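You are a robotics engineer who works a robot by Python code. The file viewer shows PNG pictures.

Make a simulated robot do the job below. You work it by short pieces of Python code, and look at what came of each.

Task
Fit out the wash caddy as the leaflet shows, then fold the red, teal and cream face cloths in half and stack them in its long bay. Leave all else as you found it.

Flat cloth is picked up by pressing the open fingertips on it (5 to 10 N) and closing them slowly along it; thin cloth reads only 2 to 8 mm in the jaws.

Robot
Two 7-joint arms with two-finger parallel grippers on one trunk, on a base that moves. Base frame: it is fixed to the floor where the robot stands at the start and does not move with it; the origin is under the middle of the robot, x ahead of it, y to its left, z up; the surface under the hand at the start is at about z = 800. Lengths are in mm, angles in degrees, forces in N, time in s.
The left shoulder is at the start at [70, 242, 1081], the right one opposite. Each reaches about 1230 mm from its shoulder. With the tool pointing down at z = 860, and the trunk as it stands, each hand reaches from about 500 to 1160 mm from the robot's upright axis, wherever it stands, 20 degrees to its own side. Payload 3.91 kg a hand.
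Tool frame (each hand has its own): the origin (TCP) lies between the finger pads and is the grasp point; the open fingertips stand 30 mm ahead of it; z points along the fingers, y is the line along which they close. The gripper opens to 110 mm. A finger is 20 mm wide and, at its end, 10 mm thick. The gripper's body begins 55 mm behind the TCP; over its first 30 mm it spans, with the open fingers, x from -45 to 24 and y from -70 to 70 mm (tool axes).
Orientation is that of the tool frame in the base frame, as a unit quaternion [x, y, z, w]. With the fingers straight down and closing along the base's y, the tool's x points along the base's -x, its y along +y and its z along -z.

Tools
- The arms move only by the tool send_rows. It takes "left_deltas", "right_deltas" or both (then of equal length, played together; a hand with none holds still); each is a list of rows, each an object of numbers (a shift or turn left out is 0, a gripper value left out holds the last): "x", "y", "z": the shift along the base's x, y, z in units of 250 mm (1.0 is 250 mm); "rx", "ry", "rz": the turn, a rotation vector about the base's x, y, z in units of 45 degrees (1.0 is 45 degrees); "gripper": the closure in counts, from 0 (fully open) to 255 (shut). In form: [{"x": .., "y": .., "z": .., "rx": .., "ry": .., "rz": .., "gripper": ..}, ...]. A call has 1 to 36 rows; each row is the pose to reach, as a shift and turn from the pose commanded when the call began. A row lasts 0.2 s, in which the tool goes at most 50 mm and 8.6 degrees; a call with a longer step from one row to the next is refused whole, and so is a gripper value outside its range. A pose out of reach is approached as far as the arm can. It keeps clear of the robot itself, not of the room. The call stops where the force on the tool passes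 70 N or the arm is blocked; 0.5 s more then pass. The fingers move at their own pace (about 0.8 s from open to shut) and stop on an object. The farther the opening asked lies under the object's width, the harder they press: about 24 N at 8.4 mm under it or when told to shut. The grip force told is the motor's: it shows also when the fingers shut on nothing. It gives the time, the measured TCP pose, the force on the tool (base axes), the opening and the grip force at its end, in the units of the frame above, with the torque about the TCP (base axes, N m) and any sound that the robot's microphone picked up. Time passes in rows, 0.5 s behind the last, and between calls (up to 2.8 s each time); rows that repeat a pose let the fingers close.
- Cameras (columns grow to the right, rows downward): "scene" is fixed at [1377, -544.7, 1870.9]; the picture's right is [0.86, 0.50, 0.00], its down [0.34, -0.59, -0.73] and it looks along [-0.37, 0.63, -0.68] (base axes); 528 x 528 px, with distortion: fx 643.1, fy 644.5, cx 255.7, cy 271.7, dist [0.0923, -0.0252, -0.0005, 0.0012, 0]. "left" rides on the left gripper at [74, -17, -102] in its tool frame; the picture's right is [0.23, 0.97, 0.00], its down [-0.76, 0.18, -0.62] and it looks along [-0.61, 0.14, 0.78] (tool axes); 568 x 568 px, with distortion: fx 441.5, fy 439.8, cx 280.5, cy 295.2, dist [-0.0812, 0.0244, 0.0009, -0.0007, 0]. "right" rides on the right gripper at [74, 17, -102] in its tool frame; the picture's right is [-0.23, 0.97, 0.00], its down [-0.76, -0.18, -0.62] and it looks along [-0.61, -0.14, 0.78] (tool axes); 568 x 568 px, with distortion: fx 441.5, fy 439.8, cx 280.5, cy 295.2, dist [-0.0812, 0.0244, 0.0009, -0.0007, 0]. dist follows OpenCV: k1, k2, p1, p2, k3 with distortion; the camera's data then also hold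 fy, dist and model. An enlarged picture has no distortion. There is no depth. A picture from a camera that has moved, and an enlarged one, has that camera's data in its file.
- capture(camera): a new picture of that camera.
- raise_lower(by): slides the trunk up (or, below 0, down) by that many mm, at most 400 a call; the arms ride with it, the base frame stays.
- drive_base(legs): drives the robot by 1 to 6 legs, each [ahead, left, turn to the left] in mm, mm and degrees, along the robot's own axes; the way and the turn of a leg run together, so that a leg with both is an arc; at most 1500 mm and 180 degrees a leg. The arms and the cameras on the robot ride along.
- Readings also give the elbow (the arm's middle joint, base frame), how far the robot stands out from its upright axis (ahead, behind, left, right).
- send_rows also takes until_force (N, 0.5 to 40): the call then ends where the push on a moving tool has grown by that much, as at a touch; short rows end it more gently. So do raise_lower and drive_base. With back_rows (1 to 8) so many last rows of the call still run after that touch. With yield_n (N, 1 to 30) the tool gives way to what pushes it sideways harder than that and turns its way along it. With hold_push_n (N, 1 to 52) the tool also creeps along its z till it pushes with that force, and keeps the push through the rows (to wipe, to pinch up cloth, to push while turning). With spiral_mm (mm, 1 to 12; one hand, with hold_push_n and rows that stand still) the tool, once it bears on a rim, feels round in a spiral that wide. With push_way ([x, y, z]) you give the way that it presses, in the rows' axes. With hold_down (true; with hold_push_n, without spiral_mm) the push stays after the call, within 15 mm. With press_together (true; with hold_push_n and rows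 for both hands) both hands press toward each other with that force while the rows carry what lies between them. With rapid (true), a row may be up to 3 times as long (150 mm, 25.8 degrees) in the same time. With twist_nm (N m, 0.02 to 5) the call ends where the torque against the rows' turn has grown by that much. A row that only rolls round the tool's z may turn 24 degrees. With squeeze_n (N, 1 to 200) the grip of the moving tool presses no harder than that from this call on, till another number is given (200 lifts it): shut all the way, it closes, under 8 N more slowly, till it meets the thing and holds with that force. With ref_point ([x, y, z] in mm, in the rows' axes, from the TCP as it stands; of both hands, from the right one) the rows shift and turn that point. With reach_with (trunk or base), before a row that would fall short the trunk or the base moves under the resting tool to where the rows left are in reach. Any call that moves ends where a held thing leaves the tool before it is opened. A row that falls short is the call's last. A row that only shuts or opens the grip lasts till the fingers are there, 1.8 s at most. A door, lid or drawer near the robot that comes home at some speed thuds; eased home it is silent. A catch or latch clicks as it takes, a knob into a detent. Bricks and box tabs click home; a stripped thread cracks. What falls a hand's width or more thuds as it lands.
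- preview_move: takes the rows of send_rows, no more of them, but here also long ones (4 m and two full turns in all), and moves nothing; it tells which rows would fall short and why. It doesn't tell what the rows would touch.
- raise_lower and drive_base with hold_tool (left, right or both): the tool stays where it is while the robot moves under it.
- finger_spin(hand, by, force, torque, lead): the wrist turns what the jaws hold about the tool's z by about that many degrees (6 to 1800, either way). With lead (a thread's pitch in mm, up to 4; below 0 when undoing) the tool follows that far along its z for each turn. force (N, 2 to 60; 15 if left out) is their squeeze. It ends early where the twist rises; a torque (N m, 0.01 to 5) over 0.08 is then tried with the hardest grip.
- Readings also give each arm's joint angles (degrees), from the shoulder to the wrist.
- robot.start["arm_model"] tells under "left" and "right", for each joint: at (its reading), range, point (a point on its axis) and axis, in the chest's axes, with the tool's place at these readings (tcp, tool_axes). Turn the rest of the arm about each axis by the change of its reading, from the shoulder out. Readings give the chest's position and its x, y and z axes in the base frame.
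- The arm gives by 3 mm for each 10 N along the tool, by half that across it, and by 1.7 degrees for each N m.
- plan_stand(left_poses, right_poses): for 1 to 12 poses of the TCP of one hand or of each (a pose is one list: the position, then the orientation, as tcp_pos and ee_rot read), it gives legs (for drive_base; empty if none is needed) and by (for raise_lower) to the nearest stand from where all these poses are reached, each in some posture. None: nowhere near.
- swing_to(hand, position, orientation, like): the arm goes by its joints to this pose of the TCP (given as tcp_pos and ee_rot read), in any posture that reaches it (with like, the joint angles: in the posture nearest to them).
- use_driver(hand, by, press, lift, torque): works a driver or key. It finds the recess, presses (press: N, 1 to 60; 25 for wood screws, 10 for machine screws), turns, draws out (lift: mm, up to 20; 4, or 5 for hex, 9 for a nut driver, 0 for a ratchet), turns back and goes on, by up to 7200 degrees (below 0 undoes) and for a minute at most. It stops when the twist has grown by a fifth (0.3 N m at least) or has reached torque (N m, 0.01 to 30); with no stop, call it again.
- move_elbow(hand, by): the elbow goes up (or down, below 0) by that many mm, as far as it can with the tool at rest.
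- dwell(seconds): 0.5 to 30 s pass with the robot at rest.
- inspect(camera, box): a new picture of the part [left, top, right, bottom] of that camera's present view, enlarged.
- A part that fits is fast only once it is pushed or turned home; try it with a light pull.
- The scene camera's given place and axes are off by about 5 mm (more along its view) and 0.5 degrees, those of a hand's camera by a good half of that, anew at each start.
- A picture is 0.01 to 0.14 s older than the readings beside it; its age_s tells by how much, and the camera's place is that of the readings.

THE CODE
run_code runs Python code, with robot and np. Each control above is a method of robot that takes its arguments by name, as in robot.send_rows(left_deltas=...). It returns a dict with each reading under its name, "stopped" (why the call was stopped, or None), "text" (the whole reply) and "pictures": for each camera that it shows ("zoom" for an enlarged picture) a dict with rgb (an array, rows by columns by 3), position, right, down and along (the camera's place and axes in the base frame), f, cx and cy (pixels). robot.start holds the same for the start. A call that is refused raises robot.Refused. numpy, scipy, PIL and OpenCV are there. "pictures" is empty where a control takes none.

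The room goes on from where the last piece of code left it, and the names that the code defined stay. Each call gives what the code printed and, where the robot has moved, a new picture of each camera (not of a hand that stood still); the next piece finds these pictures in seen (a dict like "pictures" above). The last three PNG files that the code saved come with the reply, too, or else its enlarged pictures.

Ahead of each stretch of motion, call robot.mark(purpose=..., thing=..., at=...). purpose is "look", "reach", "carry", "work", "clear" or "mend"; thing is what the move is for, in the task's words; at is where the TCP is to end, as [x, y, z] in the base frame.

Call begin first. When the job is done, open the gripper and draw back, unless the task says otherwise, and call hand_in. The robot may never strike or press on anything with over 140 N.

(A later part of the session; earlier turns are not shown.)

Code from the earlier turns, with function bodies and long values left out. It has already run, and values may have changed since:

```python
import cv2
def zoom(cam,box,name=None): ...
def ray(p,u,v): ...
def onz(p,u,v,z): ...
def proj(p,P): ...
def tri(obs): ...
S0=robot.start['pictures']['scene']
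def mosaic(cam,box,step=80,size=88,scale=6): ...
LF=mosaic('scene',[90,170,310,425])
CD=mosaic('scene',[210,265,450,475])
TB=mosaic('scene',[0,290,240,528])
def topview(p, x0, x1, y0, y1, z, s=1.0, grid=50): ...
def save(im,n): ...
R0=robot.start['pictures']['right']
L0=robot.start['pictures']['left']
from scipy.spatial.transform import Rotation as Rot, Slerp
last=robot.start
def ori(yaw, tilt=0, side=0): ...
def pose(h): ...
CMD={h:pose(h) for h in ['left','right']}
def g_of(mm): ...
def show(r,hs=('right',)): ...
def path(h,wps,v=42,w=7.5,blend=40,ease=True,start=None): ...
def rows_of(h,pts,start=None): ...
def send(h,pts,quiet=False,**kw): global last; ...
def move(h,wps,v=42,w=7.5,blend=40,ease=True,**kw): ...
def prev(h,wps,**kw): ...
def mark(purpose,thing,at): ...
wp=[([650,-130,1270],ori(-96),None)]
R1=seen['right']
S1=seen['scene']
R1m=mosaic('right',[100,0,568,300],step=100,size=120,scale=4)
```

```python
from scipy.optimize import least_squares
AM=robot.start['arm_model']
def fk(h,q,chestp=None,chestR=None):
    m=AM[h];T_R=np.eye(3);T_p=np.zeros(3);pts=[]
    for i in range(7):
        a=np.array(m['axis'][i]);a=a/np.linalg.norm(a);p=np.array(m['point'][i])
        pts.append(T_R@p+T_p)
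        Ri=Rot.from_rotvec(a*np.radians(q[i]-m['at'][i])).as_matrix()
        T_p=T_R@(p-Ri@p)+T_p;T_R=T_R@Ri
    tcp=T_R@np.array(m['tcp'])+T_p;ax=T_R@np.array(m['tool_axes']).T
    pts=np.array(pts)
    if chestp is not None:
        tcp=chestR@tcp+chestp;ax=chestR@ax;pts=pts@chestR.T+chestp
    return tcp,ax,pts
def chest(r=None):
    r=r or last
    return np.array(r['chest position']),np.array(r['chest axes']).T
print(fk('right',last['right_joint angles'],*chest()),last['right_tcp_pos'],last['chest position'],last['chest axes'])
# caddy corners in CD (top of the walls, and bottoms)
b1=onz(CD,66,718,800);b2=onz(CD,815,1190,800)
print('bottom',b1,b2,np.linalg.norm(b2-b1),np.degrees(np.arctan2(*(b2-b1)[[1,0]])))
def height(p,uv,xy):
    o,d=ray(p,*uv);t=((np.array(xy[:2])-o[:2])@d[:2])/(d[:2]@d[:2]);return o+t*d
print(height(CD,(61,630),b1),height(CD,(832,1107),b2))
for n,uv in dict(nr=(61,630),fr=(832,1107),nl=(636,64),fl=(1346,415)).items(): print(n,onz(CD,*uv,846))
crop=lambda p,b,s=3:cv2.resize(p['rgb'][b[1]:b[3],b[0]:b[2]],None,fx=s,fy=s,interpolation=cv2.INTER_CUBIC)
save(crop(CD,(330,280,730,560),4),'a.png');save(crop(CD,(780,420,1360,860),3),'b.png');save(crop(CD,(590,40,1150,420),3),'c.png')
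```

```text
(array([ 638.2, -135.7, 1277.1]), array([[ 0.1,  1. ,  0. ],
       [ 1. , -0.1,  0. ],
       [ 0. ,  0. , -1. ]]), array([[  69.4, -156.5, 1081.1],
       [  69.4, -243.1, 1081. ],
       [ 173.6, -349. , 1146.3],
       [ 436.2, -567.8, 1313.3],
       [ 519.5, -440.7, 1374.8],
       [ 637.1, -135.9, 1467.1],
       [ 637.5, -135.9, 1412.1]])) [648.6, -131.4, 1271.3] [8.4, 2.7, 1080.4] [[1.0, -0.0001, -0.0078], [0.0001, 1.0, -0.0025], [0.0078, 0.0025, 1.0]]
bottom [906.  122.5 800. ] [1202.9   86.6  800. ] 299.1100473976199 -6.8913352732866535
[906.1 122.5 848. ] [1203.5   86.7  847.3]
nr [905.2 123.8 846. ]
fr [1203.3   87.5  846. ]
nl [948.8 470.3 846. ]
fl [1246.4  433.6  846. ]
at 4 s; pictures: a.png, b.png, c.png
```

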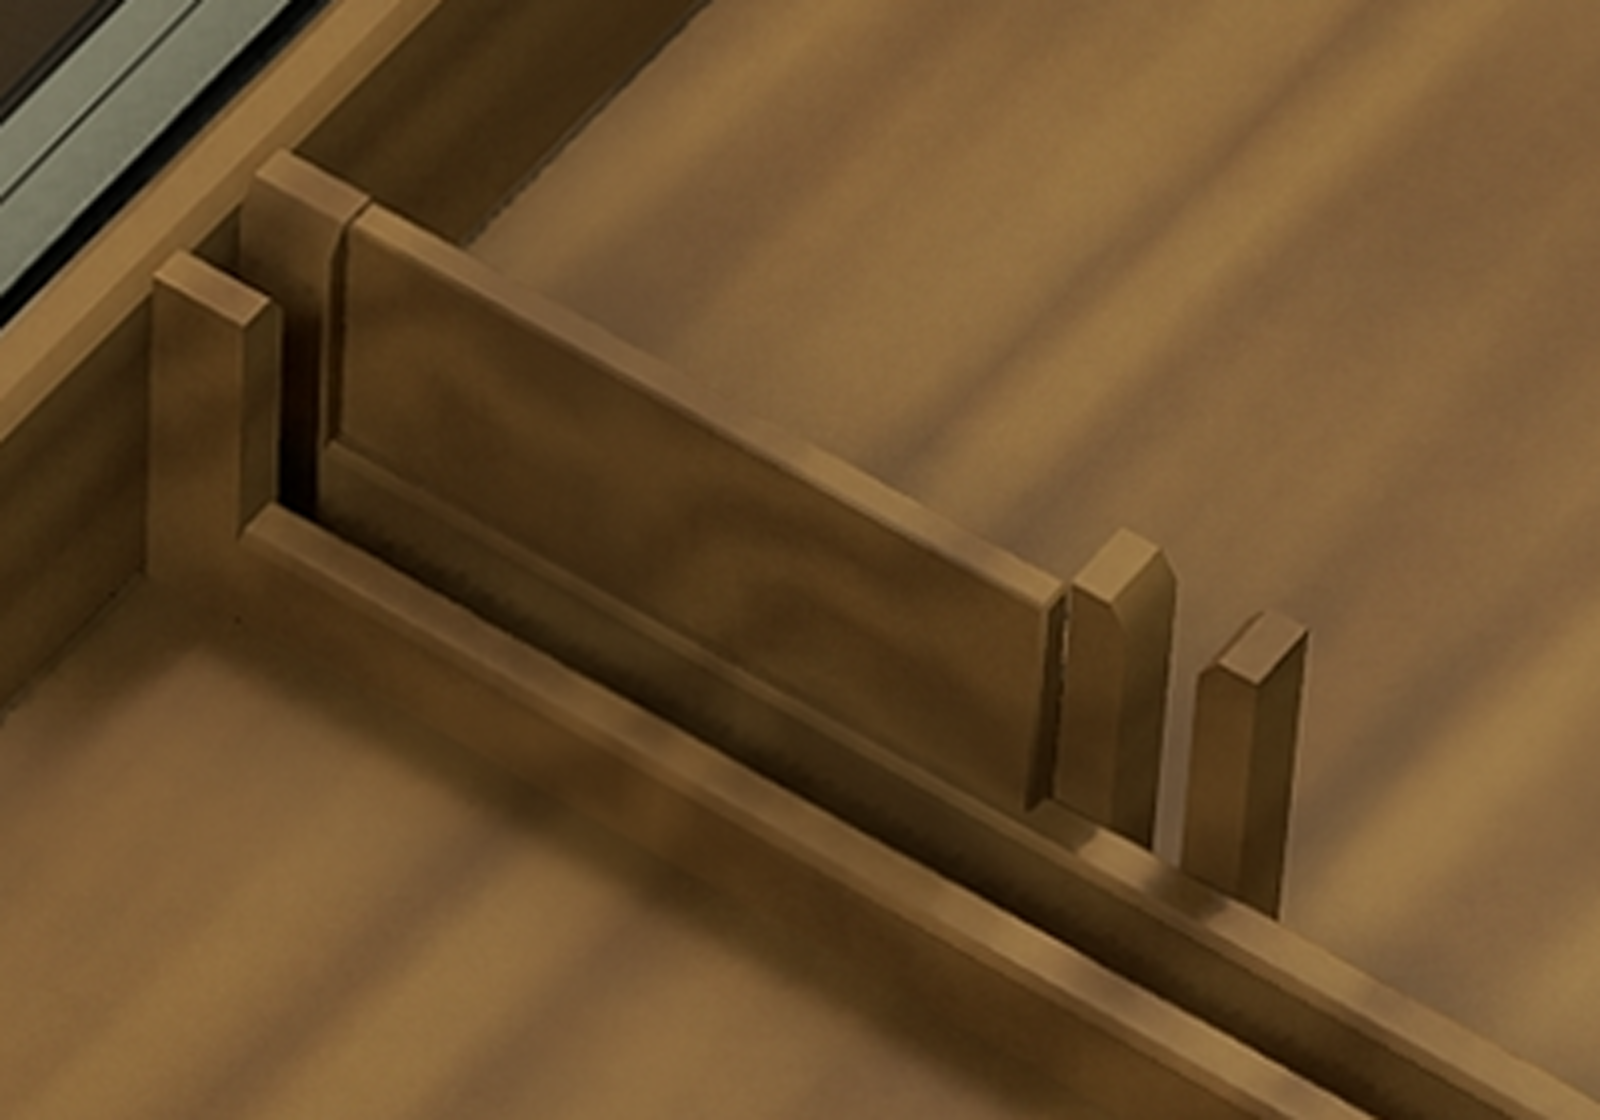

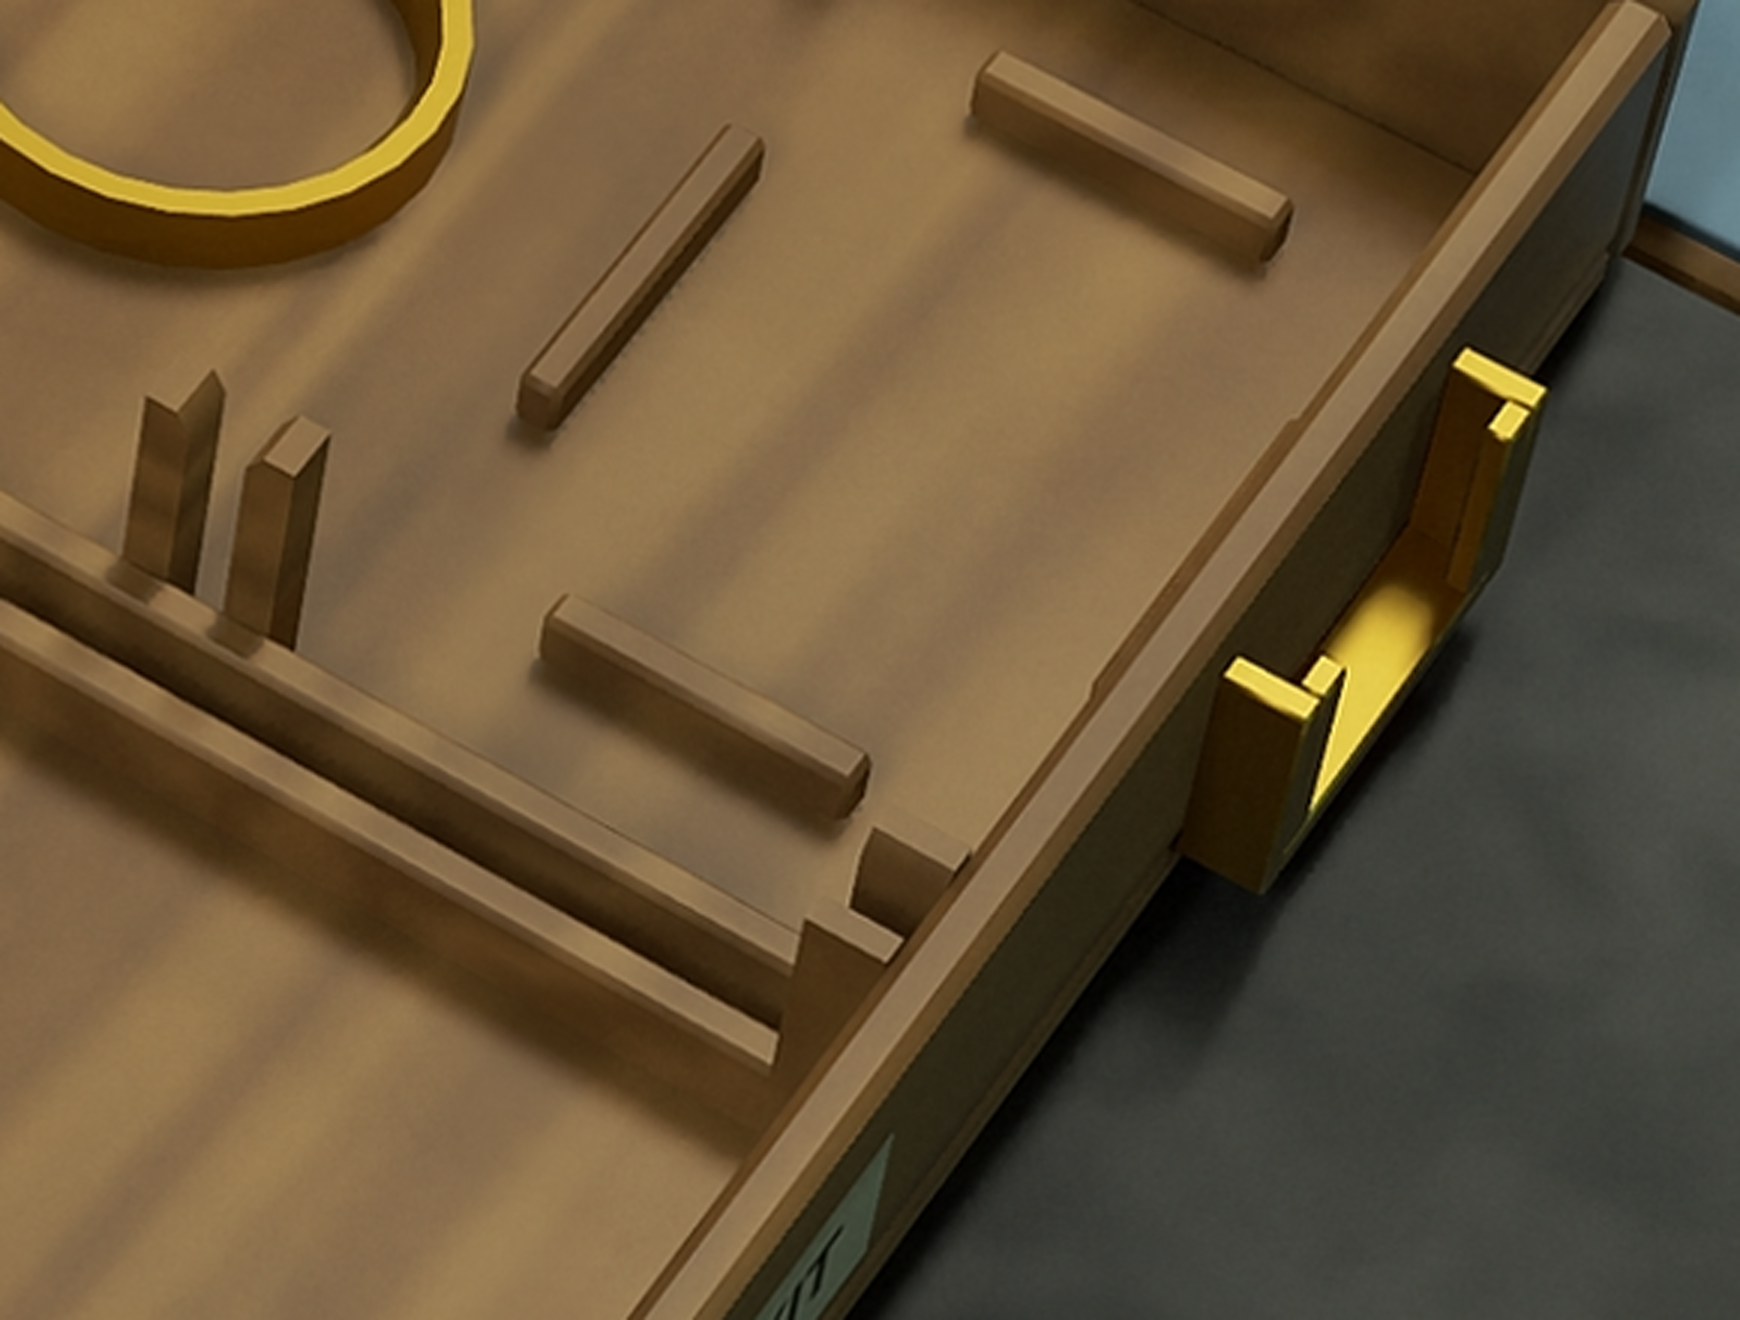

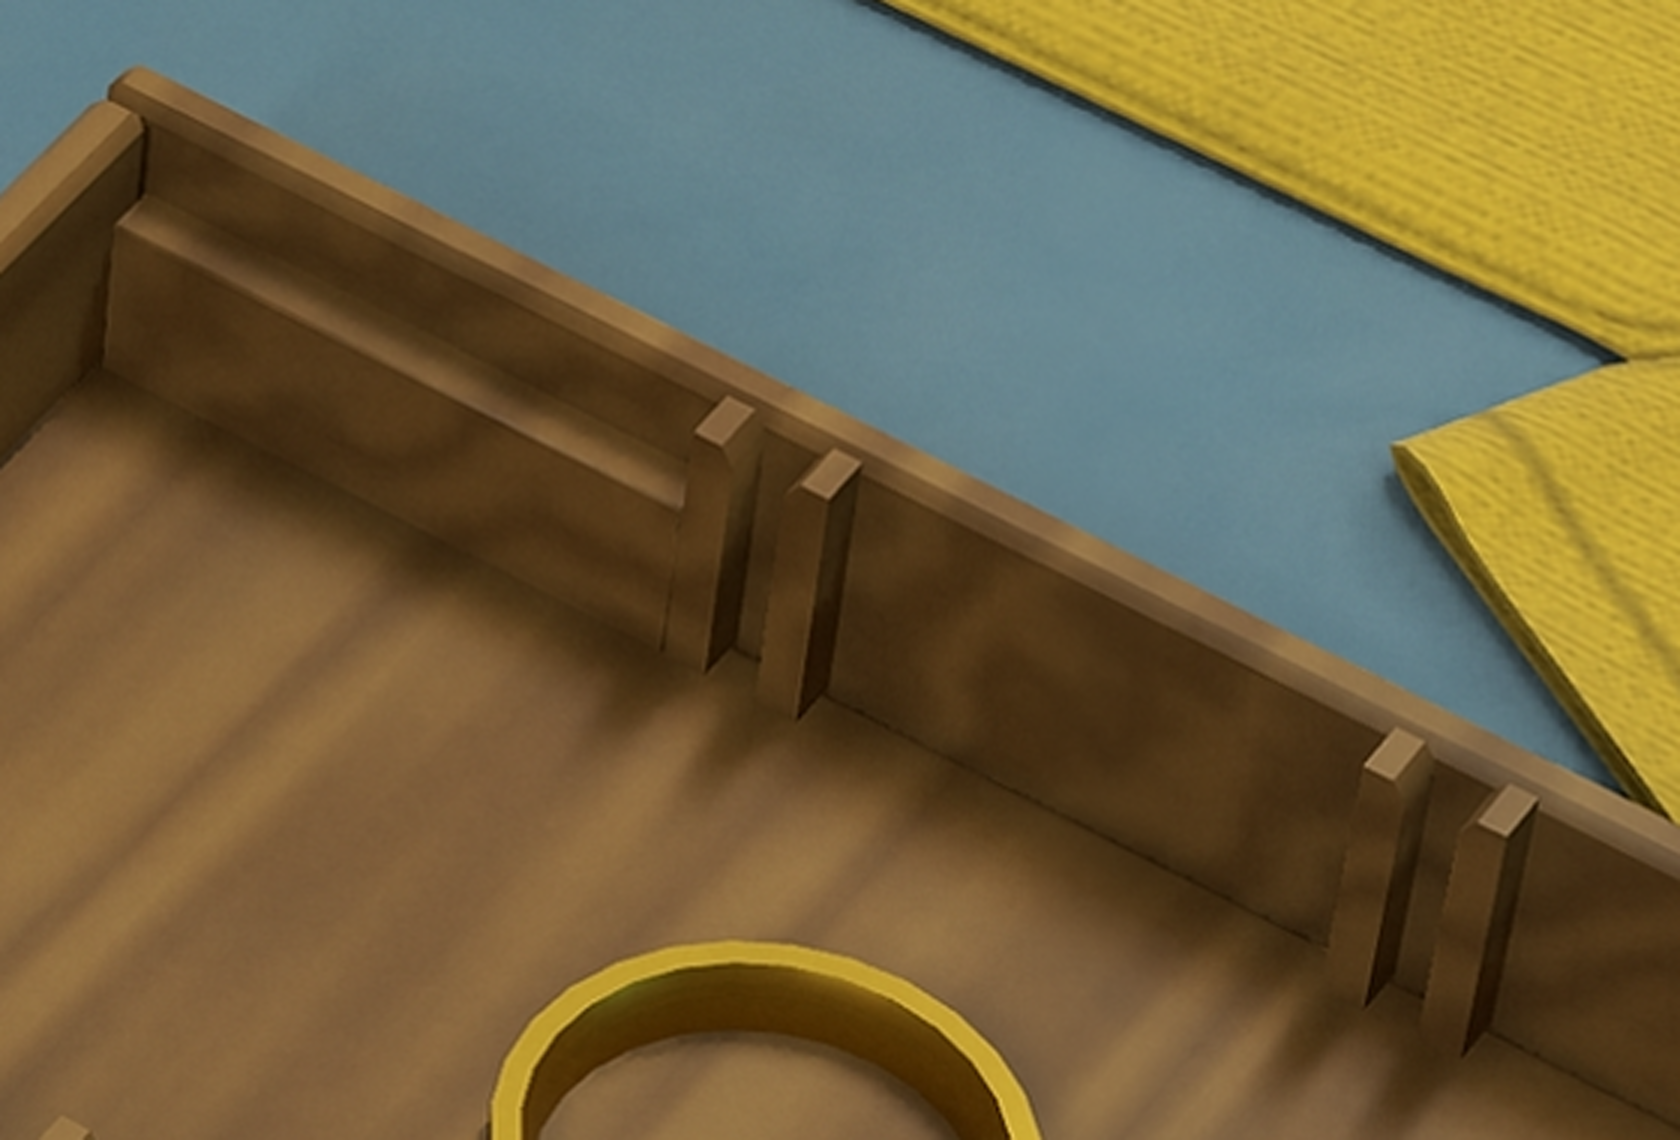

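```python
CO=np.array([906.0,122.5]);CY=-6.95
def toC(P,o=None,yaw=None):
    o=CO if o is None else o;a=np.radians(CY if yaw is None else yaw);d=np.array(P[:2])-o
    return np.array([d[0]*np.cos(a)+d[1]*np.sin(a),-d[0]*np.sin(a)+d[1]*np.cos(a),P[2]])
def frC(a_,b_,z,o=None,yaw=None):
    o=CO if o is None else o;a=np.radians(CY if yaw is None else yaw)
    return np.array([o[0]+a_*np.cos(a)-b_*np.sin(a),o[1]+a_*np.sin(a)+b_*np.cos(a),z])
A=lambda u,v:(330+(u+.5)/4-.5,280+(v+.5)/4-.5)
B=lambda u,v:(780+(u+.5)/3-.5,420+(v+.5)/3-.5)
C=lambda u,v:(590+(u+.5)/3-.5,40+(v+.5)/3-.5)
def vert(p,top,bot,zb):
    b=onz(p,*bot,zb);t=height(p,top,b);return toC(b),toC(t)
for zb in [806,808]:
    print(zb,'post',vert(CD,C(829,500),C(799,718),zb),vert(CD,C(1505,837),C(1465,1056),zb),vert(CD,A(153,278),A(147,575),zb))
    print('inner corner',toC(onz(CD,*C(830,695),zb)),toC(onz(CD,*C(1492,1032),zb)),toC(onz(CD,*A(5,720),zb)))
for zt in [846,848]:
  print('ZT',zt)
  for n,pts in dict(hn_r=[A(153,278),A(187,250),A(271,298),A(244,328)],hn_l=[A(255,177),A(287,148),A(368,197),A(338,225)],
   hf_r=[B(805,921),B(820,904),B(903,942),B(888,962)],hf_l=[B(875,827),B(955,870),B(971,850)],
   d1r_n=[A(1072,582),A(1122,528),A(1160,548),A(1110,603)],d1r_f=[A(1219,665),A(1268,611),A(1307,631),A(1258,686)],
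   d2r_n=[B(146,397),B(178,414),B(213,371)],d2r_f=[B(263,459),B(299,416),B(330,433),B(294,477)],
   d1l_n=[C(695,431),C(727,396),C(755,410),C(722,446)],d1l_f=[C(801,485),C(834,449),C(862,463),C(829,500)],
   d2l_n=[C(1364,767),C(1394,727),C(1425,742),C(1395,783)],d2l_f=[C(1478,822),C(1508,783),C(1538,798),C(1507,838)],
   card_r=[B(1225,676),B(1238,657),B(1318,699),B(1305,719)],card_l=[B(1455,366),B(1467,349),B(1546,388),B(1535,405)],lip=[B(1302,682),B(1321,657),B(1341,666),B(1323,692)]).items():
    print(n,[toC(onz(CD,*q,zt))[:2] for q in pts])
print('ring',[toC(onz(CD,*q,818)) for q in [(764,425),(928,432),(838,362),(851,483)]])
print('dish stops',[toC(onz(CD,*q,814)) for q in [B(555,390),B(757,143),B(568,596),B(866,755),B(985,72),B(1272,220)]])
print('ledge',[toC(onz(CD,*q,z)) for z in [836,838] for q in [C(122,222),C(683,505),A(352,232),A(1043,602),A(1063,582)]])
```

```text
806 post (array([111.4, 338. , 806. ]), array([111.2, 337.9, 845.2])) (array([206.5, 338. , 806. ]), array([205.8, 337.7, 845.2])) (array([  5.9, 166.5, 806. ]), array([  5.9, 166.4, 846.1]))
inner corner [112.5 343.9 806. ] [207.2 343.5 806. ] [  6.  144.5 806. ]
808 post (array([112.2, 336.3, 808. ]), array([112. , 336.1, 847.1])) (array([207.1, 336.2, 808. ]), array([206.4, 336. , 847.1])) (array([  7., 165., 808.]), array([  6.9, 164.9, 848. ]))
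inner corner [113.3 342.1 808. ] [207.9 341.7 808. ] [  7.  143.1 808. ]
ZT 846
hn_r [array([  5.8, 166.5]), array([  6.2, 171.1]), array([ 15.7, 170.9]), array([ 15.9, 166.5])]
hn_l [array([  5.9, 182.1]), array([  6.1, 186.7]), array([ 15.4, 186.2]), array([ 15.3, 181.8])]
hf_r [array([282.4, 165.7]), array([282.6, 168.7]), array([292.3, 169.7]), array([292.3, 166.3])]
hf_l [array([282.3, 181.7]), array([292.2, 181.8]), array([292.3, 185.3])]
d1r_n [array([ 91.8, 186.1]), array([ 91.8, 194.1]), array([ 95.8, 194.1]), array([ 95.9, 186.1])]
d1r_f [array([107.5, 185.8]), array([107.5, 193.7]), array([111.5, 193.8]), array([111.5, 185.8])]
d2r_n [array([186.7, 185.7]), array([190.9, 185.7]), array([190.8, 193.6])]
d2r_f [array([202. , 185.9]), array([202. , 193.8]), array([206.1, 193.8]), array([206.1, 185.8])]
d1l_n [array([ 91.9, 337.6]), array([ 91.8, 345.3]), array([ 95.9, 345.3]), array([ 95.9, 337.3])]
d1l_f [array([107.4, 337.4]), array([107.4, 345.3]), array([111.4, 345.3]), array([111.5, 337.2])]
d2l_n [array([186.8, 337. ]), array([186.5, 345.1]), array([190.7, 345.2]), array([191.1, 336.9])]
d2l_f [array([202.3, 337.2]), array([202.1, 345.2]), array([206.2, 345.2]), array([206.3, 337. ])]
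card_r [array([303.3, 223.8]), array([303.2, 227.1]), array([313.1, 227.2]), array([313.2, 223.8])]
card_l [array([303.5, 279.9]), array([303.5, 283. ]), array([313.3, 283.2]), array([313.4, 280.2])]
lip [array([310.6, 228.3]), array([310.6, 232.7]), array([313. , 232.9]), array([313.1, 228.4])]
ZT 848
hn_r [array([  6.9, 165. ]), array([  7.3, 169.6]), array([ 16.7, 169.4]), array([ 16.9, 165. ])]
hn_l [array([  6.9, 180.5]), array([  7.1, 185.2]), array([ 16.5, 184.7]), array([ 16.3, 180.3])]
hf_r [array([282.9, 164.2]), array([283.1, 167.2]), array([292.8, 168.2]), array([292.8, 164.8])]
hf_l [array([282.9, 180.2]), array([292.7, 180.2]), array([292.8, 183.7])]
d1r_n [array([ 92.7, 184.5]), array([ 92.7, 192.5]), array([ 96.7, 192.6]), array([ 96.8, 184.5])]
d1r_f [array([108.3, 184.3]), array([108.3, 192.1]), array([112.3, 192.2]), array([112.4, 184.3])]
d2r_n [array([187.4, 184.1]), array([191.6, 184.2]), array([191.5, 192. ])]
d2r_f [array([202.6, 184.3]), array([202.7, 192.2]), array([206.8, 192.2]), array([206.8, 184.2])]
d1l_n [array([ 92.8, 335.7]), array([ 92.7, 343.5]), array([ 96.8, 343.5]), array([ 96.8, 335.5])]
d1l_f [array([108.2, 335.5]), array([108.2, 343.5]), array([112.3, 343.4]), array([112.3, 335.3])]
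d2l_n [array([187.5, 335.2]), array([187.2, 343.3]), array([191.4, 343.3]), array([191.8, 335.1])]
d2l_f [array([203. , 335.4]), array([202.7, 343.3]), array([206.8, 343.3]), array([207. , 335.2])]
card_r [array([303.8, 222.2]), array([303.7, 225.5]), array([313.5, 225.6]), array([313.7, 222.2])]
card_l [array([304. , 278.2]), array([304. , 281.3]), array([313.7, 281.5]), array([313.8, 278.5])]
lip [array([311. , 226.6]), array([311.1, 231.1]), array([313.4, 231.3]), array([313.5, 226.8])]
ring [array([127.4, 244.2, 818. ]), array([176.5, 277.2, 818. ]), array([132.8, 287. , 818. ]), array([166.8, 239.5, 818. ])]
dish stops [array([213.2, 240.3, 814. ]), array([213.4, 288.4, 814. ]), array([229.7, 214.3, 814. ]), array([268.3, 214.7, 814. ]), array([229.9, 315. , 814. ]), array([268.3, 314.8, 814. ])]
ledge [array([  8.7, 334.9, 836. ]), array([ 93.1, 334.5, 836. ]), array([ 11.6, 189.5, 836. ]), array([ 86.6, 190.3, 836. ]), array([ 86.7, 193.3, 836. ]), array([  9.7, 333.1, 838. ]), array([ 93.9, 332.7, 838. ]), array([ 12.6, 188. , 838. ]), array([ 87.5, 188.7, 838. ]), array([ 87.6, 191.8, 838. ])]
at 4 s; pictures: none, as the robot has not moved
```

```python
def ik(h,P,R,cp,cR,q0,wq=0.02,elb_up=0.0):
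    lo=np.array(AM[h]['range'])[:,0]+2;hi=np.array(AM[h]['range'])[:,1]-2
    Rm=R.as_matrix()
    def f(q):
        t,ax,pts=fk(h,q,cp,cR)
        U,_,Vt=np.linalg.svd(ax@Rm.T)
        return np.r_[t-P,200*Rot.from_matrix(U@Vt).as_rotvec(),wq*(q-q0)]
    s=least_squares(f,np.clip(q0,lo+.1,hi-.1),bounds=(lo,hi),max_nfev=60)
    return s.x,np.linalg.norm(s.fun[:6]),fk(h,s.x,cp,cR)[2]
def stand(x,y,hd,lift):
    cR=Rot.from_euler('z',hd,degrees=True).as_matrix();return np.array([x,y,1080.4+lift])+cR@[8,7,0],cR
tg=dict(handle=([535,-235,925],-96),hin=(frC(150,176,930),-7),d1=([660,-170,870],-96),d2=([640,-325,870],-96),d1in=(frC(101,263,870),-97),d2in=(frC(196,263,870),-97),
 plate=([811,-125,850],-7),platein=(frC(48,265,866),-7),pink=([730,-32,890],-96),pinkin=(frC(48,312,890),-97),ring=(frC(151,262,880),-7),dish=([605,-10,835],-100),dishin=(frC(249,265,840),-7),soap=([575,105,835],-60),card=([605,-125,880],-96),cardin=(frC(305,253,880),-97))
for st in [(215,150,10,150),(215,200,15,150),(200,180,20,150),(190,120,25,150),(215,200,15,50)]:
    cp,cR=stand(*st);sh=cp+cR@np.array(AM['right']['point'][1]);print(st,sh)
    print({k:int(np.linalg.norm(np.array(v[0])+[0,0,190]-sh)) for k,v in tg.items()})
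r=robot.plan_stand(right_poses=[[float(x) for x in list(tg[k][0])+list(ori(tg[k][1]).as_quat())] for k in ['handle','hin','d2','d2in','platein','pinkin','dish','dishin','soap','card','cardin']])
print(r['text'])
save(zoom('scene',[380,330,528,528]),'a.png')
```

```text
(215, 150, 10, 150) [ 324.4  -73.2 1230.9]
{'handle': 289, 'hin': 837, 'd1': 388, 'd2': 438, 'd1in': 857, 'd2in': 932, 'plate': 525, 'platein': 820, 'pink': 434, 'pinkin': 846, 'ring': 894, 'dish': 353, 'dishin': 982, 'soap': 370, 'card': 327, 'cardin': 1015}
(215, 200, 15, 150) [ 343.5  -12.8 1230.9]
{'handle': 315, 'hin': 796, 'd1': 392, 'd2': 463, 'd1in': 811, 'd2in': 889, 'plate': 517, 'platein': 772, 'pink': 415, 'pinkin': 797, 'ring': 849, 'dish': 332, 'dishin': 940, 'soap': 331, 'card': 326, 'cardin': 975}
(200, 180, 20, 150) [ 346.5  -20.8 1230.9]
{'handle': 307, 'hin': 796, 'd1': 386, 'd2': 455, 'd1in': 813, 'd2in': 889, 'plate': 512, 'platein': 774, 'pink': 412, 'pinkin': 799, 'ring': 850, 'dish': 330, 'dishin': 940, 'soap': 332, 'card': 321, 'cardin': 975}
(190, 120, 25, 150) [ 353.5  -67.3 1230.9]
{'handle': 272, 'hin': 809, 'd1': 365, 'd2': 421, 'd1in': 830, 'd2in': 904, 'plate': 499, 'platein': 793, 'pink': 407, 'pinkin': 820, 'ring': 866, 'dish': 330, 'dishin': 954, 'soap': 348, 'card': 304, 'cardin': 986}
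(215, 200, 15, 50) [ 343.5  -12.8 1130.9]
{'handle': 293, 'hin': 788, 'd1': 360, 'd2': 436, 'd1in': 796, 'd2in': 875, 'plate': 489, 'platein': 756, 'pink': 390, 'pinkin': 784, 'ring': 836, 'dish': 282, 'dishin': 924, 'soap': 280, 'card': 291, 'cardin': 963}
legs: [[375.0, 225.0, 0.0], [0.0, 0.0, 30.0]]
by: 400.0
at 4 s; pictures: scene, a.png
```

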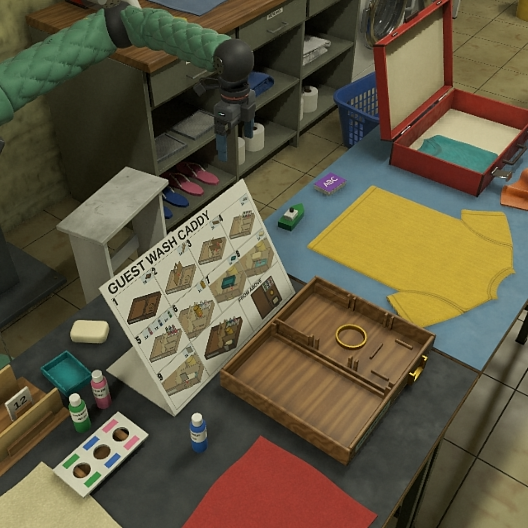

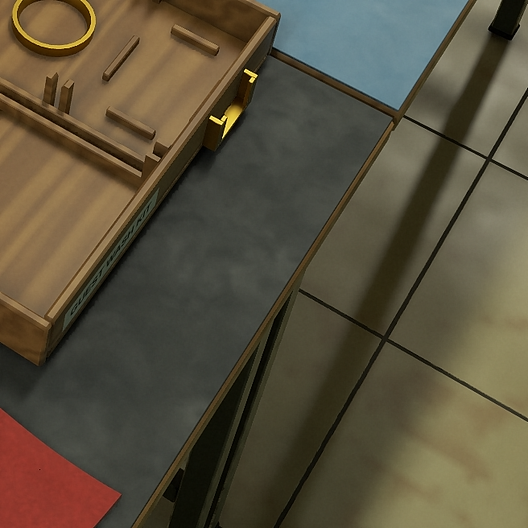

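```python
R0m=dict(R0)
q0=lambda u,v:(R0,(u+.5)/2.5-.5,(v+.5)/2.5-.5)
print('handle end top',tri([(TB,75,437),(R1m,358,97)]))
print('handle end bot',tri([(TB,137,580),(R1m,399,60)]))
print('card top L far',tri([(TB,182,572),(R1m,582,66),q0(368,248)]))
print('card top R far',tri([(TB,58,675),(R1m,629,277),q0(162,277)]))
print('div1 top L',tri([(TB,357,587),q0(538,462)]),tri([(TB,346,576),q0(534,442)]))
print('div1 bot L',tri([(TB,393,693),q0(562,372)]))
print('plate corner',tri([(TB,332,1060),(R1m,1182,223)]),tri([(TB,516,1220),(R1m,1490,160),q0(374,876)]))
print('cloth corner',tri([(TB,269,1010),(R1m,1029,226),q0(300,572)]))
print('rack corner',tri([(TB,148,511),(R1,178,8)]))
for z in [860,870,880]:print(z,'div',[onz(R1m,*q,z) for q in [(775,0),(868,535),(875,566),(951,1010)]])
for z in [880,890]:print(z,'hend',[onz(R1m,*q,z) for q in [(347,100),(642,1050)]])
for z in [920,930,940,950]:print(z,'bar',[onz(R1m,*q,z) for q in [(428,517),(561,923)]])
```

```text
handle end top (array([569.4, -91.4, 890.3]), [3.3, 3.3])
handle end bot (array([568.4, -90.9, 813.1]), [1.9, 1.9])
card top L far (array([ 616.4, -104.1,  862.4]), [1.1, 4.7, 3.9])
card top R far (array([ 610.6, -153. ,  862.2]), [0.4, 4.8, 4.6])
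div1 top L (array([671.1, -82.3, 867.2]), [0.5, 0.5]) (array([665.5, -81.3, 868. ]), [0.6, 0.6])
div1 bot L (array([669.5, -81.7, 807.8]), [0.8, 0.8])
plate corner (array([ 759.2, -196.4,  825.9]), [2.3, 2.3]) (array([ 840.1, -209.3,  825. ]), [0.6, 3.5, 3.0])
cloth corner (array([ 717.9, -188. ,  805.1]), [1.3, 4.6, 3.5])
rack corner (array([550. , -66.9, 812.3]), [2.4, 2.4])
860 div [array([ 670.1, -105.5,  860. ]), array([ 655.6, -236.8,  860. ]), array([ 655.1, -246.1,  860. ]), array([ 637.5, -402.9,  860. ])]
870 div [array([ 670.1, -104.6,  870. ]), array([ 656. , -233.4,  870. ]), array([ 655.4, -242.5,  870. ]), array([ 638.2, -396.2,  870. ])]
880 div [array([ 670.2, -103.7,  880. ]), array([ 656.3, -229.9,  880. ]), array([ 655.8, -238.8,  880. ]), array([ 638.9, -389.6,  880. ])]
880 hend [array([566.6, -89.2, 880. ]), array([ 536. , -371.2,  880. ])]
890 hend [array([568.8, -88.6, 890. ]), array([ 538.7, -364.9,  890. ])]
920 bar [array([ 553.6, -175.4,  920. ]), array([ 540.5, -295.8,  920. ])]
930 bar [array([ 556.2, -172.9,  930. ]), array([ 543.4, -290.6,  930. ])]
940 bar [array([ 558.9, -170.4,  940. ]), array([ 546.4, -285.4,  940. ])]
950 bar [array([ 561.5, -167.8,  950. ]), array([ 549.3, -280.2,  950. ])]
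at 4 s; pictures: none, as the robot has not moved
```

```python
R0m=dict(position=R0['position'],right=R0['right'],down=R0['down'],along=R0['along'],f=R0['f']*2.5,cx=R0['cx']*2.5,cy=R0['cy']*2.5)
for p in [S0,S1,LF,CD,TB]:p['cam']='scene'
for p in [R0,R1,R0m,R1m]:p['cam']='right'
L0['cam']='left'
CAL={c:np.zeros(6) for c in ['scene','left','right']}
def cor(p,c=None):
    c=CAL[p['cam']] if c is None else c
    M=np.array([p['right'],p['down'],p['along']],float).T
    U,_,Vt=np.linalg.svd(M);M=U@Vt
    M2=M@Rot.from_rotvec(np.radians(c[3:])).as_matrix()
    q=dict(p);q['position']=np.array(p['position'])+M@c[:3];q['right'],q['down'],q['along']=M2.T
    return q
OBS={}
def ob(name,*l): OBS.setdefault(name,[]).extend(l)
ob('hendtop',(TB,75,437),(R1m,358,97))
ob('hendbot',(TB,137,580),(R1m,399,60))
ob('cardL',(TB,182,572),(R1m,582,66),(R0m,368,248))
ob('cardR',(TB,58,675),(R1m,629,277),(R0m,162,277))
ob('d1tf',(TB,357,587),(R0m,538,462))
ob('d1tn',(TB,346,576),(R0m,534,442))
ob('pl_nr',(TB,332,1060),(R1m,1182,223))
ob('pl_fr',(TB,516,1220),(R1m,1490,160),(R0m,374,876))
ob('pl_nl',(TB,714,720),(R0m,762,675))
ob('pl_fl',(TB,897,860),(R0m,772,850))
ob('cloth',(TB,269,1010),(R1m,1029,226),(R0m,300,572))
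ob('g1',(TB,388,1018),(R1m,1202,153),(R0m,361,715))
ob('g2',(TB,415,1055),(R1m,1251,143),(R0m,370,745))
ob('g3',(TB,492,986),(R1m,1250,14),(R0m,453,740))
ob('g4',(TB,464,963),(R1m,1199,24),(R0m,446,710))
ob('g5',(TB,515,1141),(R1m,1422,106),(R0m,404,838))
ob('g6',(TB,544,1166),(R1m,1473,96),(R0m,411,862))
ob('p1',(TB,688,764),(R0m,713,691));ob('p2',(TB,844,883),(R0m,728,842))
ob('lfb',(TB,640,476),(R0m,953,308))
ob('pinkcap',(TB,587,497),(R0m,780,672));ob('greencap',(TB,457,637),(R0m,551,717))
ob('dishFR',(TB,409,604),(R0m,624,331))
FIX={}
def bundle(verbose=True):
    names=[n for n in OBS if len(OBS[n])>1 or n in FIX];cams=['scene','left','right']
    X0=[FIX[n][0] if n in FIX else tri([(cor(p),u,v) for p,u,v in OBS[n]])[0] for n in names]
    sig=dict(scene=[4,4,7,.4,.4,.4],left=[2,2,3,.25,.25,.25],right=[2,2,3,.25,.25,.25])
    def res(x,det=False):
        c={k:x[6*i:6*i+6] for i,k in enumerate(cams)};cache={};out=[];D={}
        for j,n in enumerate(names):
            X=x[18+3*j:21+3*j];e=[]
            for p,u,v in OBS[n]:
                if id(p) not in cache: cache[id(p)]=cor(p,c[p['cam']])
                q=cache[id(p)];dist=(X-q['position'])@q['along']
                d=(proj(q,X)[0]-[u,v])*dist/q['f'];out+=list(d/0.5);e.append(round(float(np.linalg.norm(d)),1))
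            if n in FIX: out+=list((X-FIX[n][0])/FIX[n][1])
            D[n]=(X,e)
        for k in cams: out+=list(c[k]/sig[k])
        return D if det else np.array(out)
    s=least_squares(res,np.r_[np.concatenate([CAL[k] for k in cams]),np.concatenate(X0)],loss='soft_l1',f_scale=1.5)
    for i,k in enumerate(cams): CAL[k]=s.x[6*i:6*i+6];print(k,np.round(CAL[k],2).tolist())
    D=res(s.x,True)
    if verbose:
        for n in D: print(n,*D[n])
    return {n:D[n][0] for n in D}
PT=bundle()
```

```text
scene [0.04, 0.31, 1.32, -0.18, 0.08, -0.08]
left [-0.0, -0.0, 0.0, -0.0, 0.0, -0.0]
right [0.23, 2.18, 3.56, 0.03, 0.04, -0.02]
hendtop [569.4 -93.3 884.5] [0.9, 0.7]
hendbot [568.4 -92.9 807.1] [0.7, 0.6]
cardL [ 620.  -105.9  860.7] [0.2, 0.5, 0.4]
cardR [ 614.7 -154.5  860.3] [0.1, 0.6, 0.4]
d1tf [675.9 -83.5 865. ] [0.3, 0.3]
d1tn [670.3 -82.5 865.8] [0.2, 0.2]
pl_nr [ 760.3 -198.8  821.4] [0.1, 0.1]
pl_fr [ 842.5 -210.8  822.2] [0.3, 0.3, 0.3]
pl_nl [782.5 -45.6 822.6] [0.3, 0.4]
pl_fl [864.6 -57.5 821.4] [0.0, 0.0]
cloth [ 720.9 -189.5  802.7] [0.4, 0.6, 0.4]
g1 [ 767.2 -181.9  825.4] [0.8, 0.9, 0.9]
g2 [ 781.2 -185.4  822.5] [0.1, 0.2, 0.2]
g3 [ 785.4 -155.9  822.6] [0.1, 0.3, 0.3]
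g4 [ 772.6 -153.8  822.2] [0.2, 0.3, 0.2]
g5 [ 825.9 -191.6  822.3] [0.2, 0.2, 0.2]
g6 [ 838.7 -193.7  822.5] [0.0, 0.2, 0.3]
p1 [785.7 -62.9 822.1] [0.2, 0.2]
p2 [855.9 -72.9 822.3] [0.1, 0.1]
lfb [683.8  30.7 802. ] [0.1, 0.1]
pinkcap [733.6 -33.5 892.8] [0.2, 0.3]
greencap [734.4 -95.3 892.6] [0.3, 0.3]
dishFR [663.6 -59.7 819.6] [0.3, 0.3]
at 4 s; pictures: none, as the robot has not moved
```

```python
c=cor(R1m)
hl=onz(c,347,100,884.5);hr=onz(c,642,1050,884.5);print(hl,hr,np.linalg.norm(hr-hl),np.degrees(np.arctan2(*(hr-hl)[[1,0]])))
for z in [920,925,930,935]:
    a,b=onz(c,428,517,z),onz(c,561,923,z);print(z,a,b,(a+b)/2,np.linalg.norm(a-b))
print((hl+hr)/2)
hm=(hl+hr)/2
wp=[([hm[0],hm[1]+15,1075],ori(-96.2),50)]
mark('reach','handle board',[hm[0],hm[1],925])
r=move('right',wp)
```

```text
[567.1 -92.5 884.5] [ 537.  -371.   884.5] 280.13801398113134 -96.16058348069397
920 [ 553.2 -178.8  920. ] [ 540.3 -298.7  920. ] [ 546.7 -238.7  920. ] 120.60090302477417
925 [ 554.5 -177.5  925. ] [ 541.7 -296.1  925. ] [ 548.1 -236.8  925. ] 119.26911782536418
930 [ 555.8 -176.2  930. ] [ 543.2 -293.5  930. ] [ 549.5 -234.8  930. ] 117.93733262595414
935 [ 557.2 -174.9  935. ] [ 544.7 -290.9  935. ] [ 550.9 -232.9  935. ] 116.60554742654408
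[ 552.1 -231.8  884.5]
t 5.9 stopped None
right [ 550.7 -218.  1075.9] yaw -96.3 zax [-0.0, -0.003, -1.0] F [0.2, 0.3, -0.1] M [-0.03, 0.01, 0.01] gap 50.5 0.2 J [114.5, 58.1, -93.1, 130.0, -69.1, 95.1, -11.1] elb [360.0, -682.0, 1211.0]
["right joints allow a turn about the tool's z of: [190.0, -160.0]"]
at 6 s; pictures: scene, right
```

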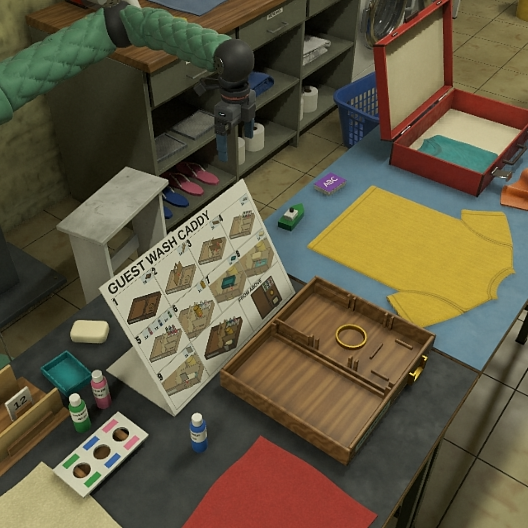

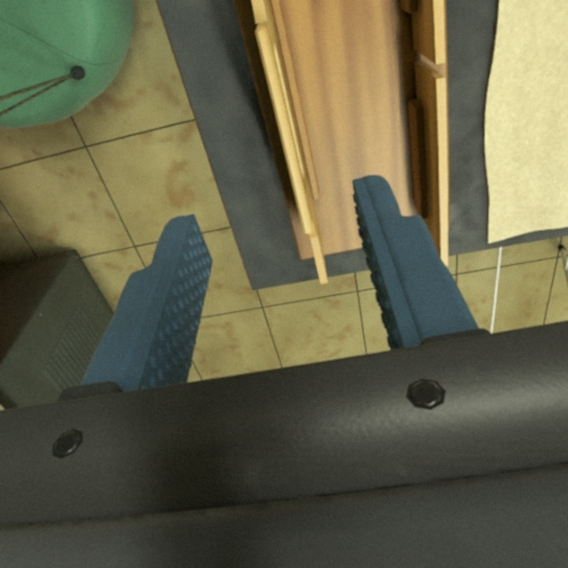

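```python
_mos=mosaic
def mosaic(cam,box,scale=4):
    N=528 if cam=='scene' else 568
    size=int(N/min(scale,6));m=_mos(cam,box,step=int(size*0.8),size=size,scale=scale);m['cam']=cam;m['tool']=None if cam=='scene' else pose(cam);return m
R2m=mosaic('right',[130,0,520,320],4);save(R2m,'a.png')
```

```text
at 6 s; pictures: a.png
```

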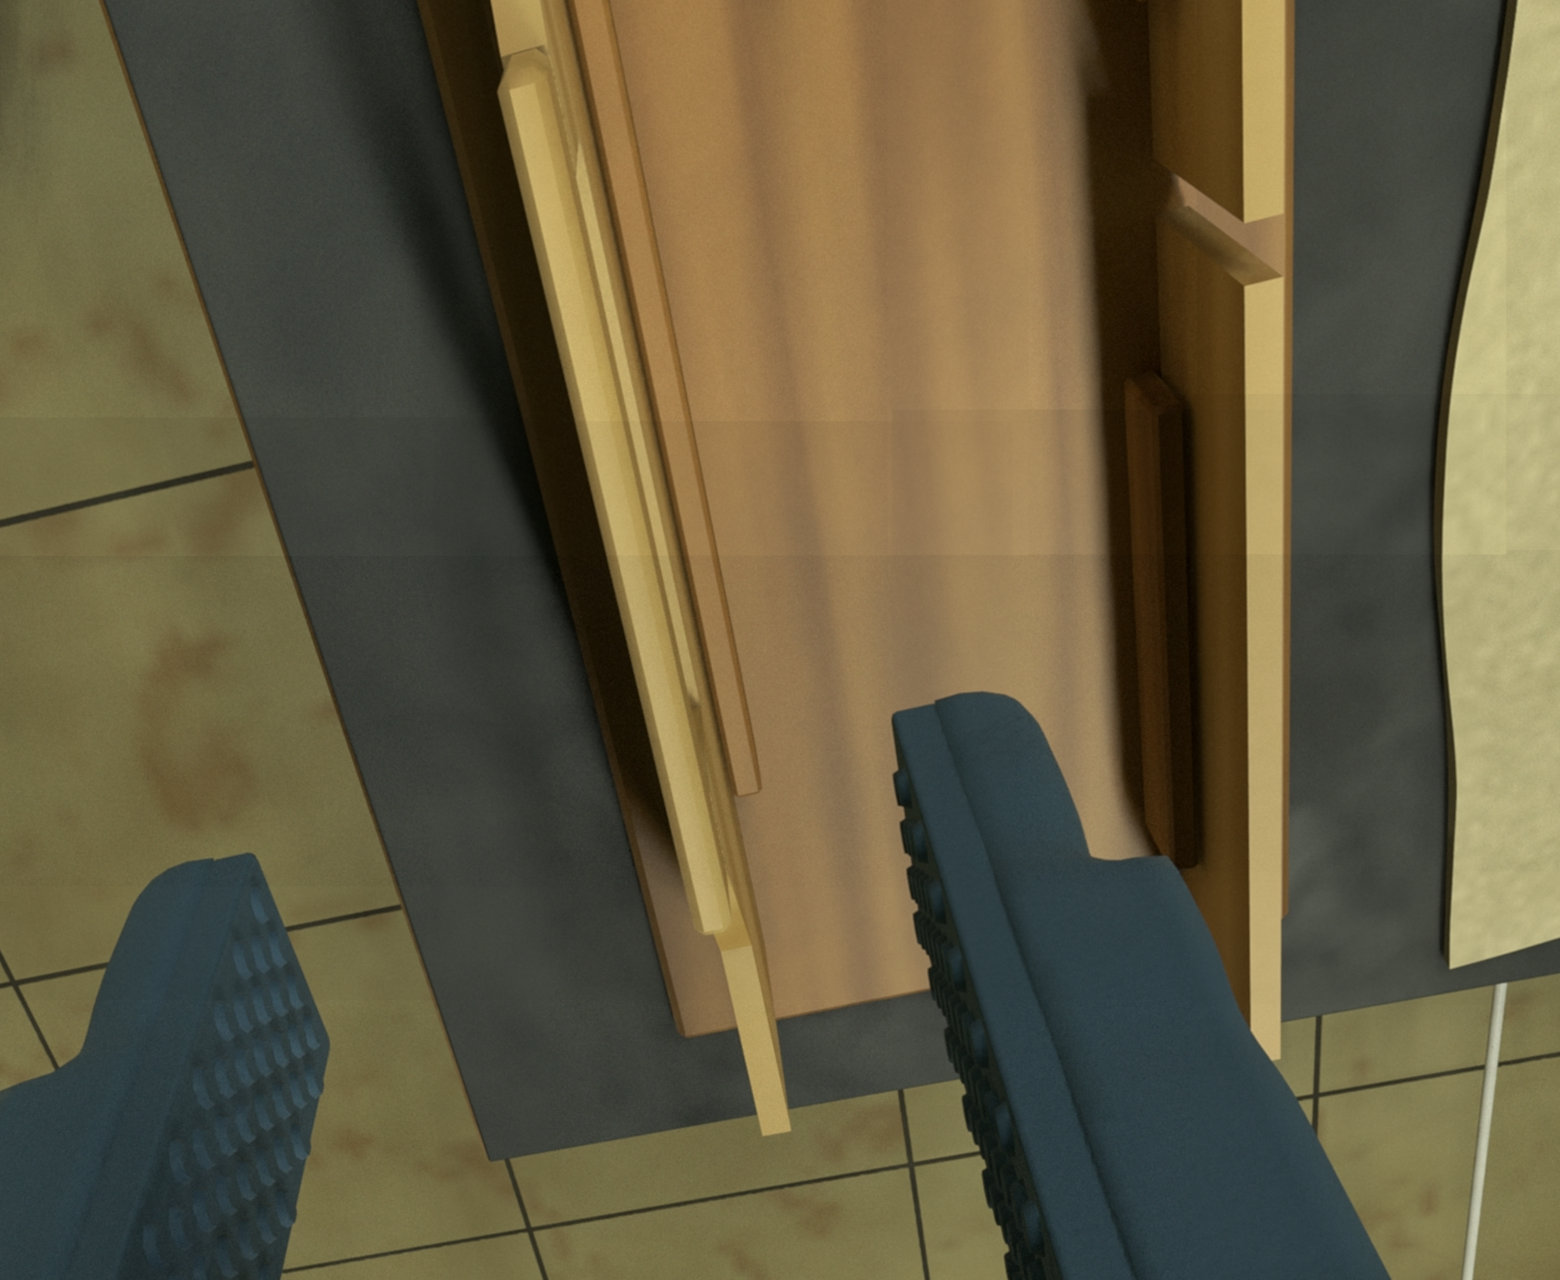

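```python
ob('barL',(R1m,428,516),(R2m,522,87));ob('barR',(R1m,561,924),(R2m,712,932))
ob('hR1',(R1m,634,1052),(R2m,763,1135));ob('hR2',(R1m,650,1050),(R2m,791,1131))
ob('d1Rn',(R1m,859,536),(R2m,1244,222));ob('d1Rf',(R1m,878,533),(R2m,1283,214))
ob('d2Ln',(R1m,864,567),(R2m,1245,284));ob('d2Lf',(R1m,883,564),(R2m,1283,277))
ob('d2Rf',(R1m,960,1009),(R2m,1281,1058))
ob('tablecorner',(R1m,485,1081),(R2m,491,1160))
ob('creamNR',(R1m,1111,956),(R2m,1451,968))
ob('rail',(R1m,621,841),(R2m,738,796))
PT=bundle()
```

```text
scene [-0.62, 0.1, 3.58, -0.19, 0.07, 0.02]
left [0.0, -0.0, 0.0, 0.0, -0.0, 0.0]
right [0.75, 2.05, 3.0, -0.03, -0.08, -0.02]
hendtop [569.2 -93.1 885.9] [0.9, 0.8]
hendbot [568.1 -92.7 808.5] [0.7, 0.6]
cardL [ 619.6 -105.7  861.9] [0.2, 0.6, 0.5]
cardR [ 614.3 -154.1  861.6] [0.1, 0.5, 0.4]
d1tf [675.3 -83.4 866.2] [0.3, 0.3]
d1tn [669.8 -82.4 867. ] [0.2, 0.2]
pl_nr [ 759.5 -198.6  822.8] [0.1, 0.1]
pl_fr [ 841.6 -210.7  823.6] [0.3, 0.4, 0.3]
pl_nl [781.8 -45.7 823.9] [0.3, 0.4]
pl_fl [863.8 -57.8 822.7] [0.0, 0.0]
cloth [ 720.2 -189.3  804.2] [0.4, 0.6, 0.4]
g1 [ 766.4 -181.7  826.8] [0.8, 0.9, 0.9]
g2 [ 780.4 -185.2  823.9] [0.1, 0.2, 0.2]
g3 [ 784.6 -155.8  824. ] [0.1, 0.3, 0.3]
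g4 [ 771.8 -153.7  823.6] [0.2, 0.3, 0.2]
g5 [ 825.  -191.5  823.8] [0.2, 0.2, 0.2]
g6 [ 837.8 -193.6  823.9] [0.0, 0.2, 0.3]
p1 [785.  -63.  823.4] [0.2, 0.2]
p2 [855.  -73.1 823.6] [0.1, 0.1]
lfb [683.4  30.4 803.3] [0.0, 0.0]
pinkcap [733.1 -33.5 893.9] [0.2, 0.2]
greencap [733.8 -95.2 893.7] [0.3, 0.3]
dishFR [663.1 -59.7 820.9] [0.3, 0.3]
barL [ 556.8 -174.7  935.1] [0.1, 0.1]
barR [ 543.8 -291.4  935.2] [0.2, 0.2]
hR1 [ 532.3 -373.2  881.7] [0.3, 0.3]
hR2 [ 538.3 -372.9  883.5] [0.1, 0.1]
d1Rn [ 652.1 -236.9  866.8] [0.2, 0.2]
d1Rf [ 657.5 -237.3  868.6] [0.1, 0.1]
d2Ln [ 651.  -245.8  867.3] [0.1, 0.1]
d2Lf [ 656.5 -246.3  868.7] [0.0, 0.0]
d2Rf [ 639.8 -400.6  868.6] [0.0, 0.0]
tablecorner [ 449.4 -416.   803.6] [0.0, 0.0]
creamNR [ 694.7 -436.9  807.4] [0.1, 0.1]
rail [ 545.7 -320.6  834.2] [0.1, 0.1]
at 6 s; pictures: none, as the robot has not moved
```

```python
def grip(h,gap=0,n=1,**kw):
    p,R=CMD[h];return send(h,[(p,R,gap)]*n,**kw)
HG=np.array([550.5,-233.0,930.0]);HYAW=-96.3
mark('reach','handle board',HG)
r=move('right',[([550.5,-233,985],ori(HYAW),40),(HG,None,40)],v=[42,30])
r=grip('right',0)
```

```text
t 8.1 stopped None
right [ 549.8 -234.2  931. ] yaw -96.3 zax [-0.0, -0.003, -1.0] F [-0.1, 0.2, 0.1] M [-0.02, -0.01, 0.0] gap 40.5 0.0 J [104.1, 61.2, -99.8, 134.3, -83.8, 87.1, -11.3] elb [355.0, -699.0, 1146.0]
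["right joints allow a turn about the tool's z of: [180.0, -160.0]"]
t 8.9 stopped None
right [ 550.1 -233.7  931. ] yaw -96.3 zax [-0.002, -0.004, -1.0] F [0.2, 0.0, 0.3] M [-0.01, 0.0, 0.01] gap 5.5 23.9 J [104.0, 61.1, -99.8, 134.2, -83.8, 87.2, -11.3] elb [356.0, -699.0, 1146.0]
["right joints allow a turn about the tool's z of: [180.0, -160.0]"]
at 9 s; pictures: scene, right
```

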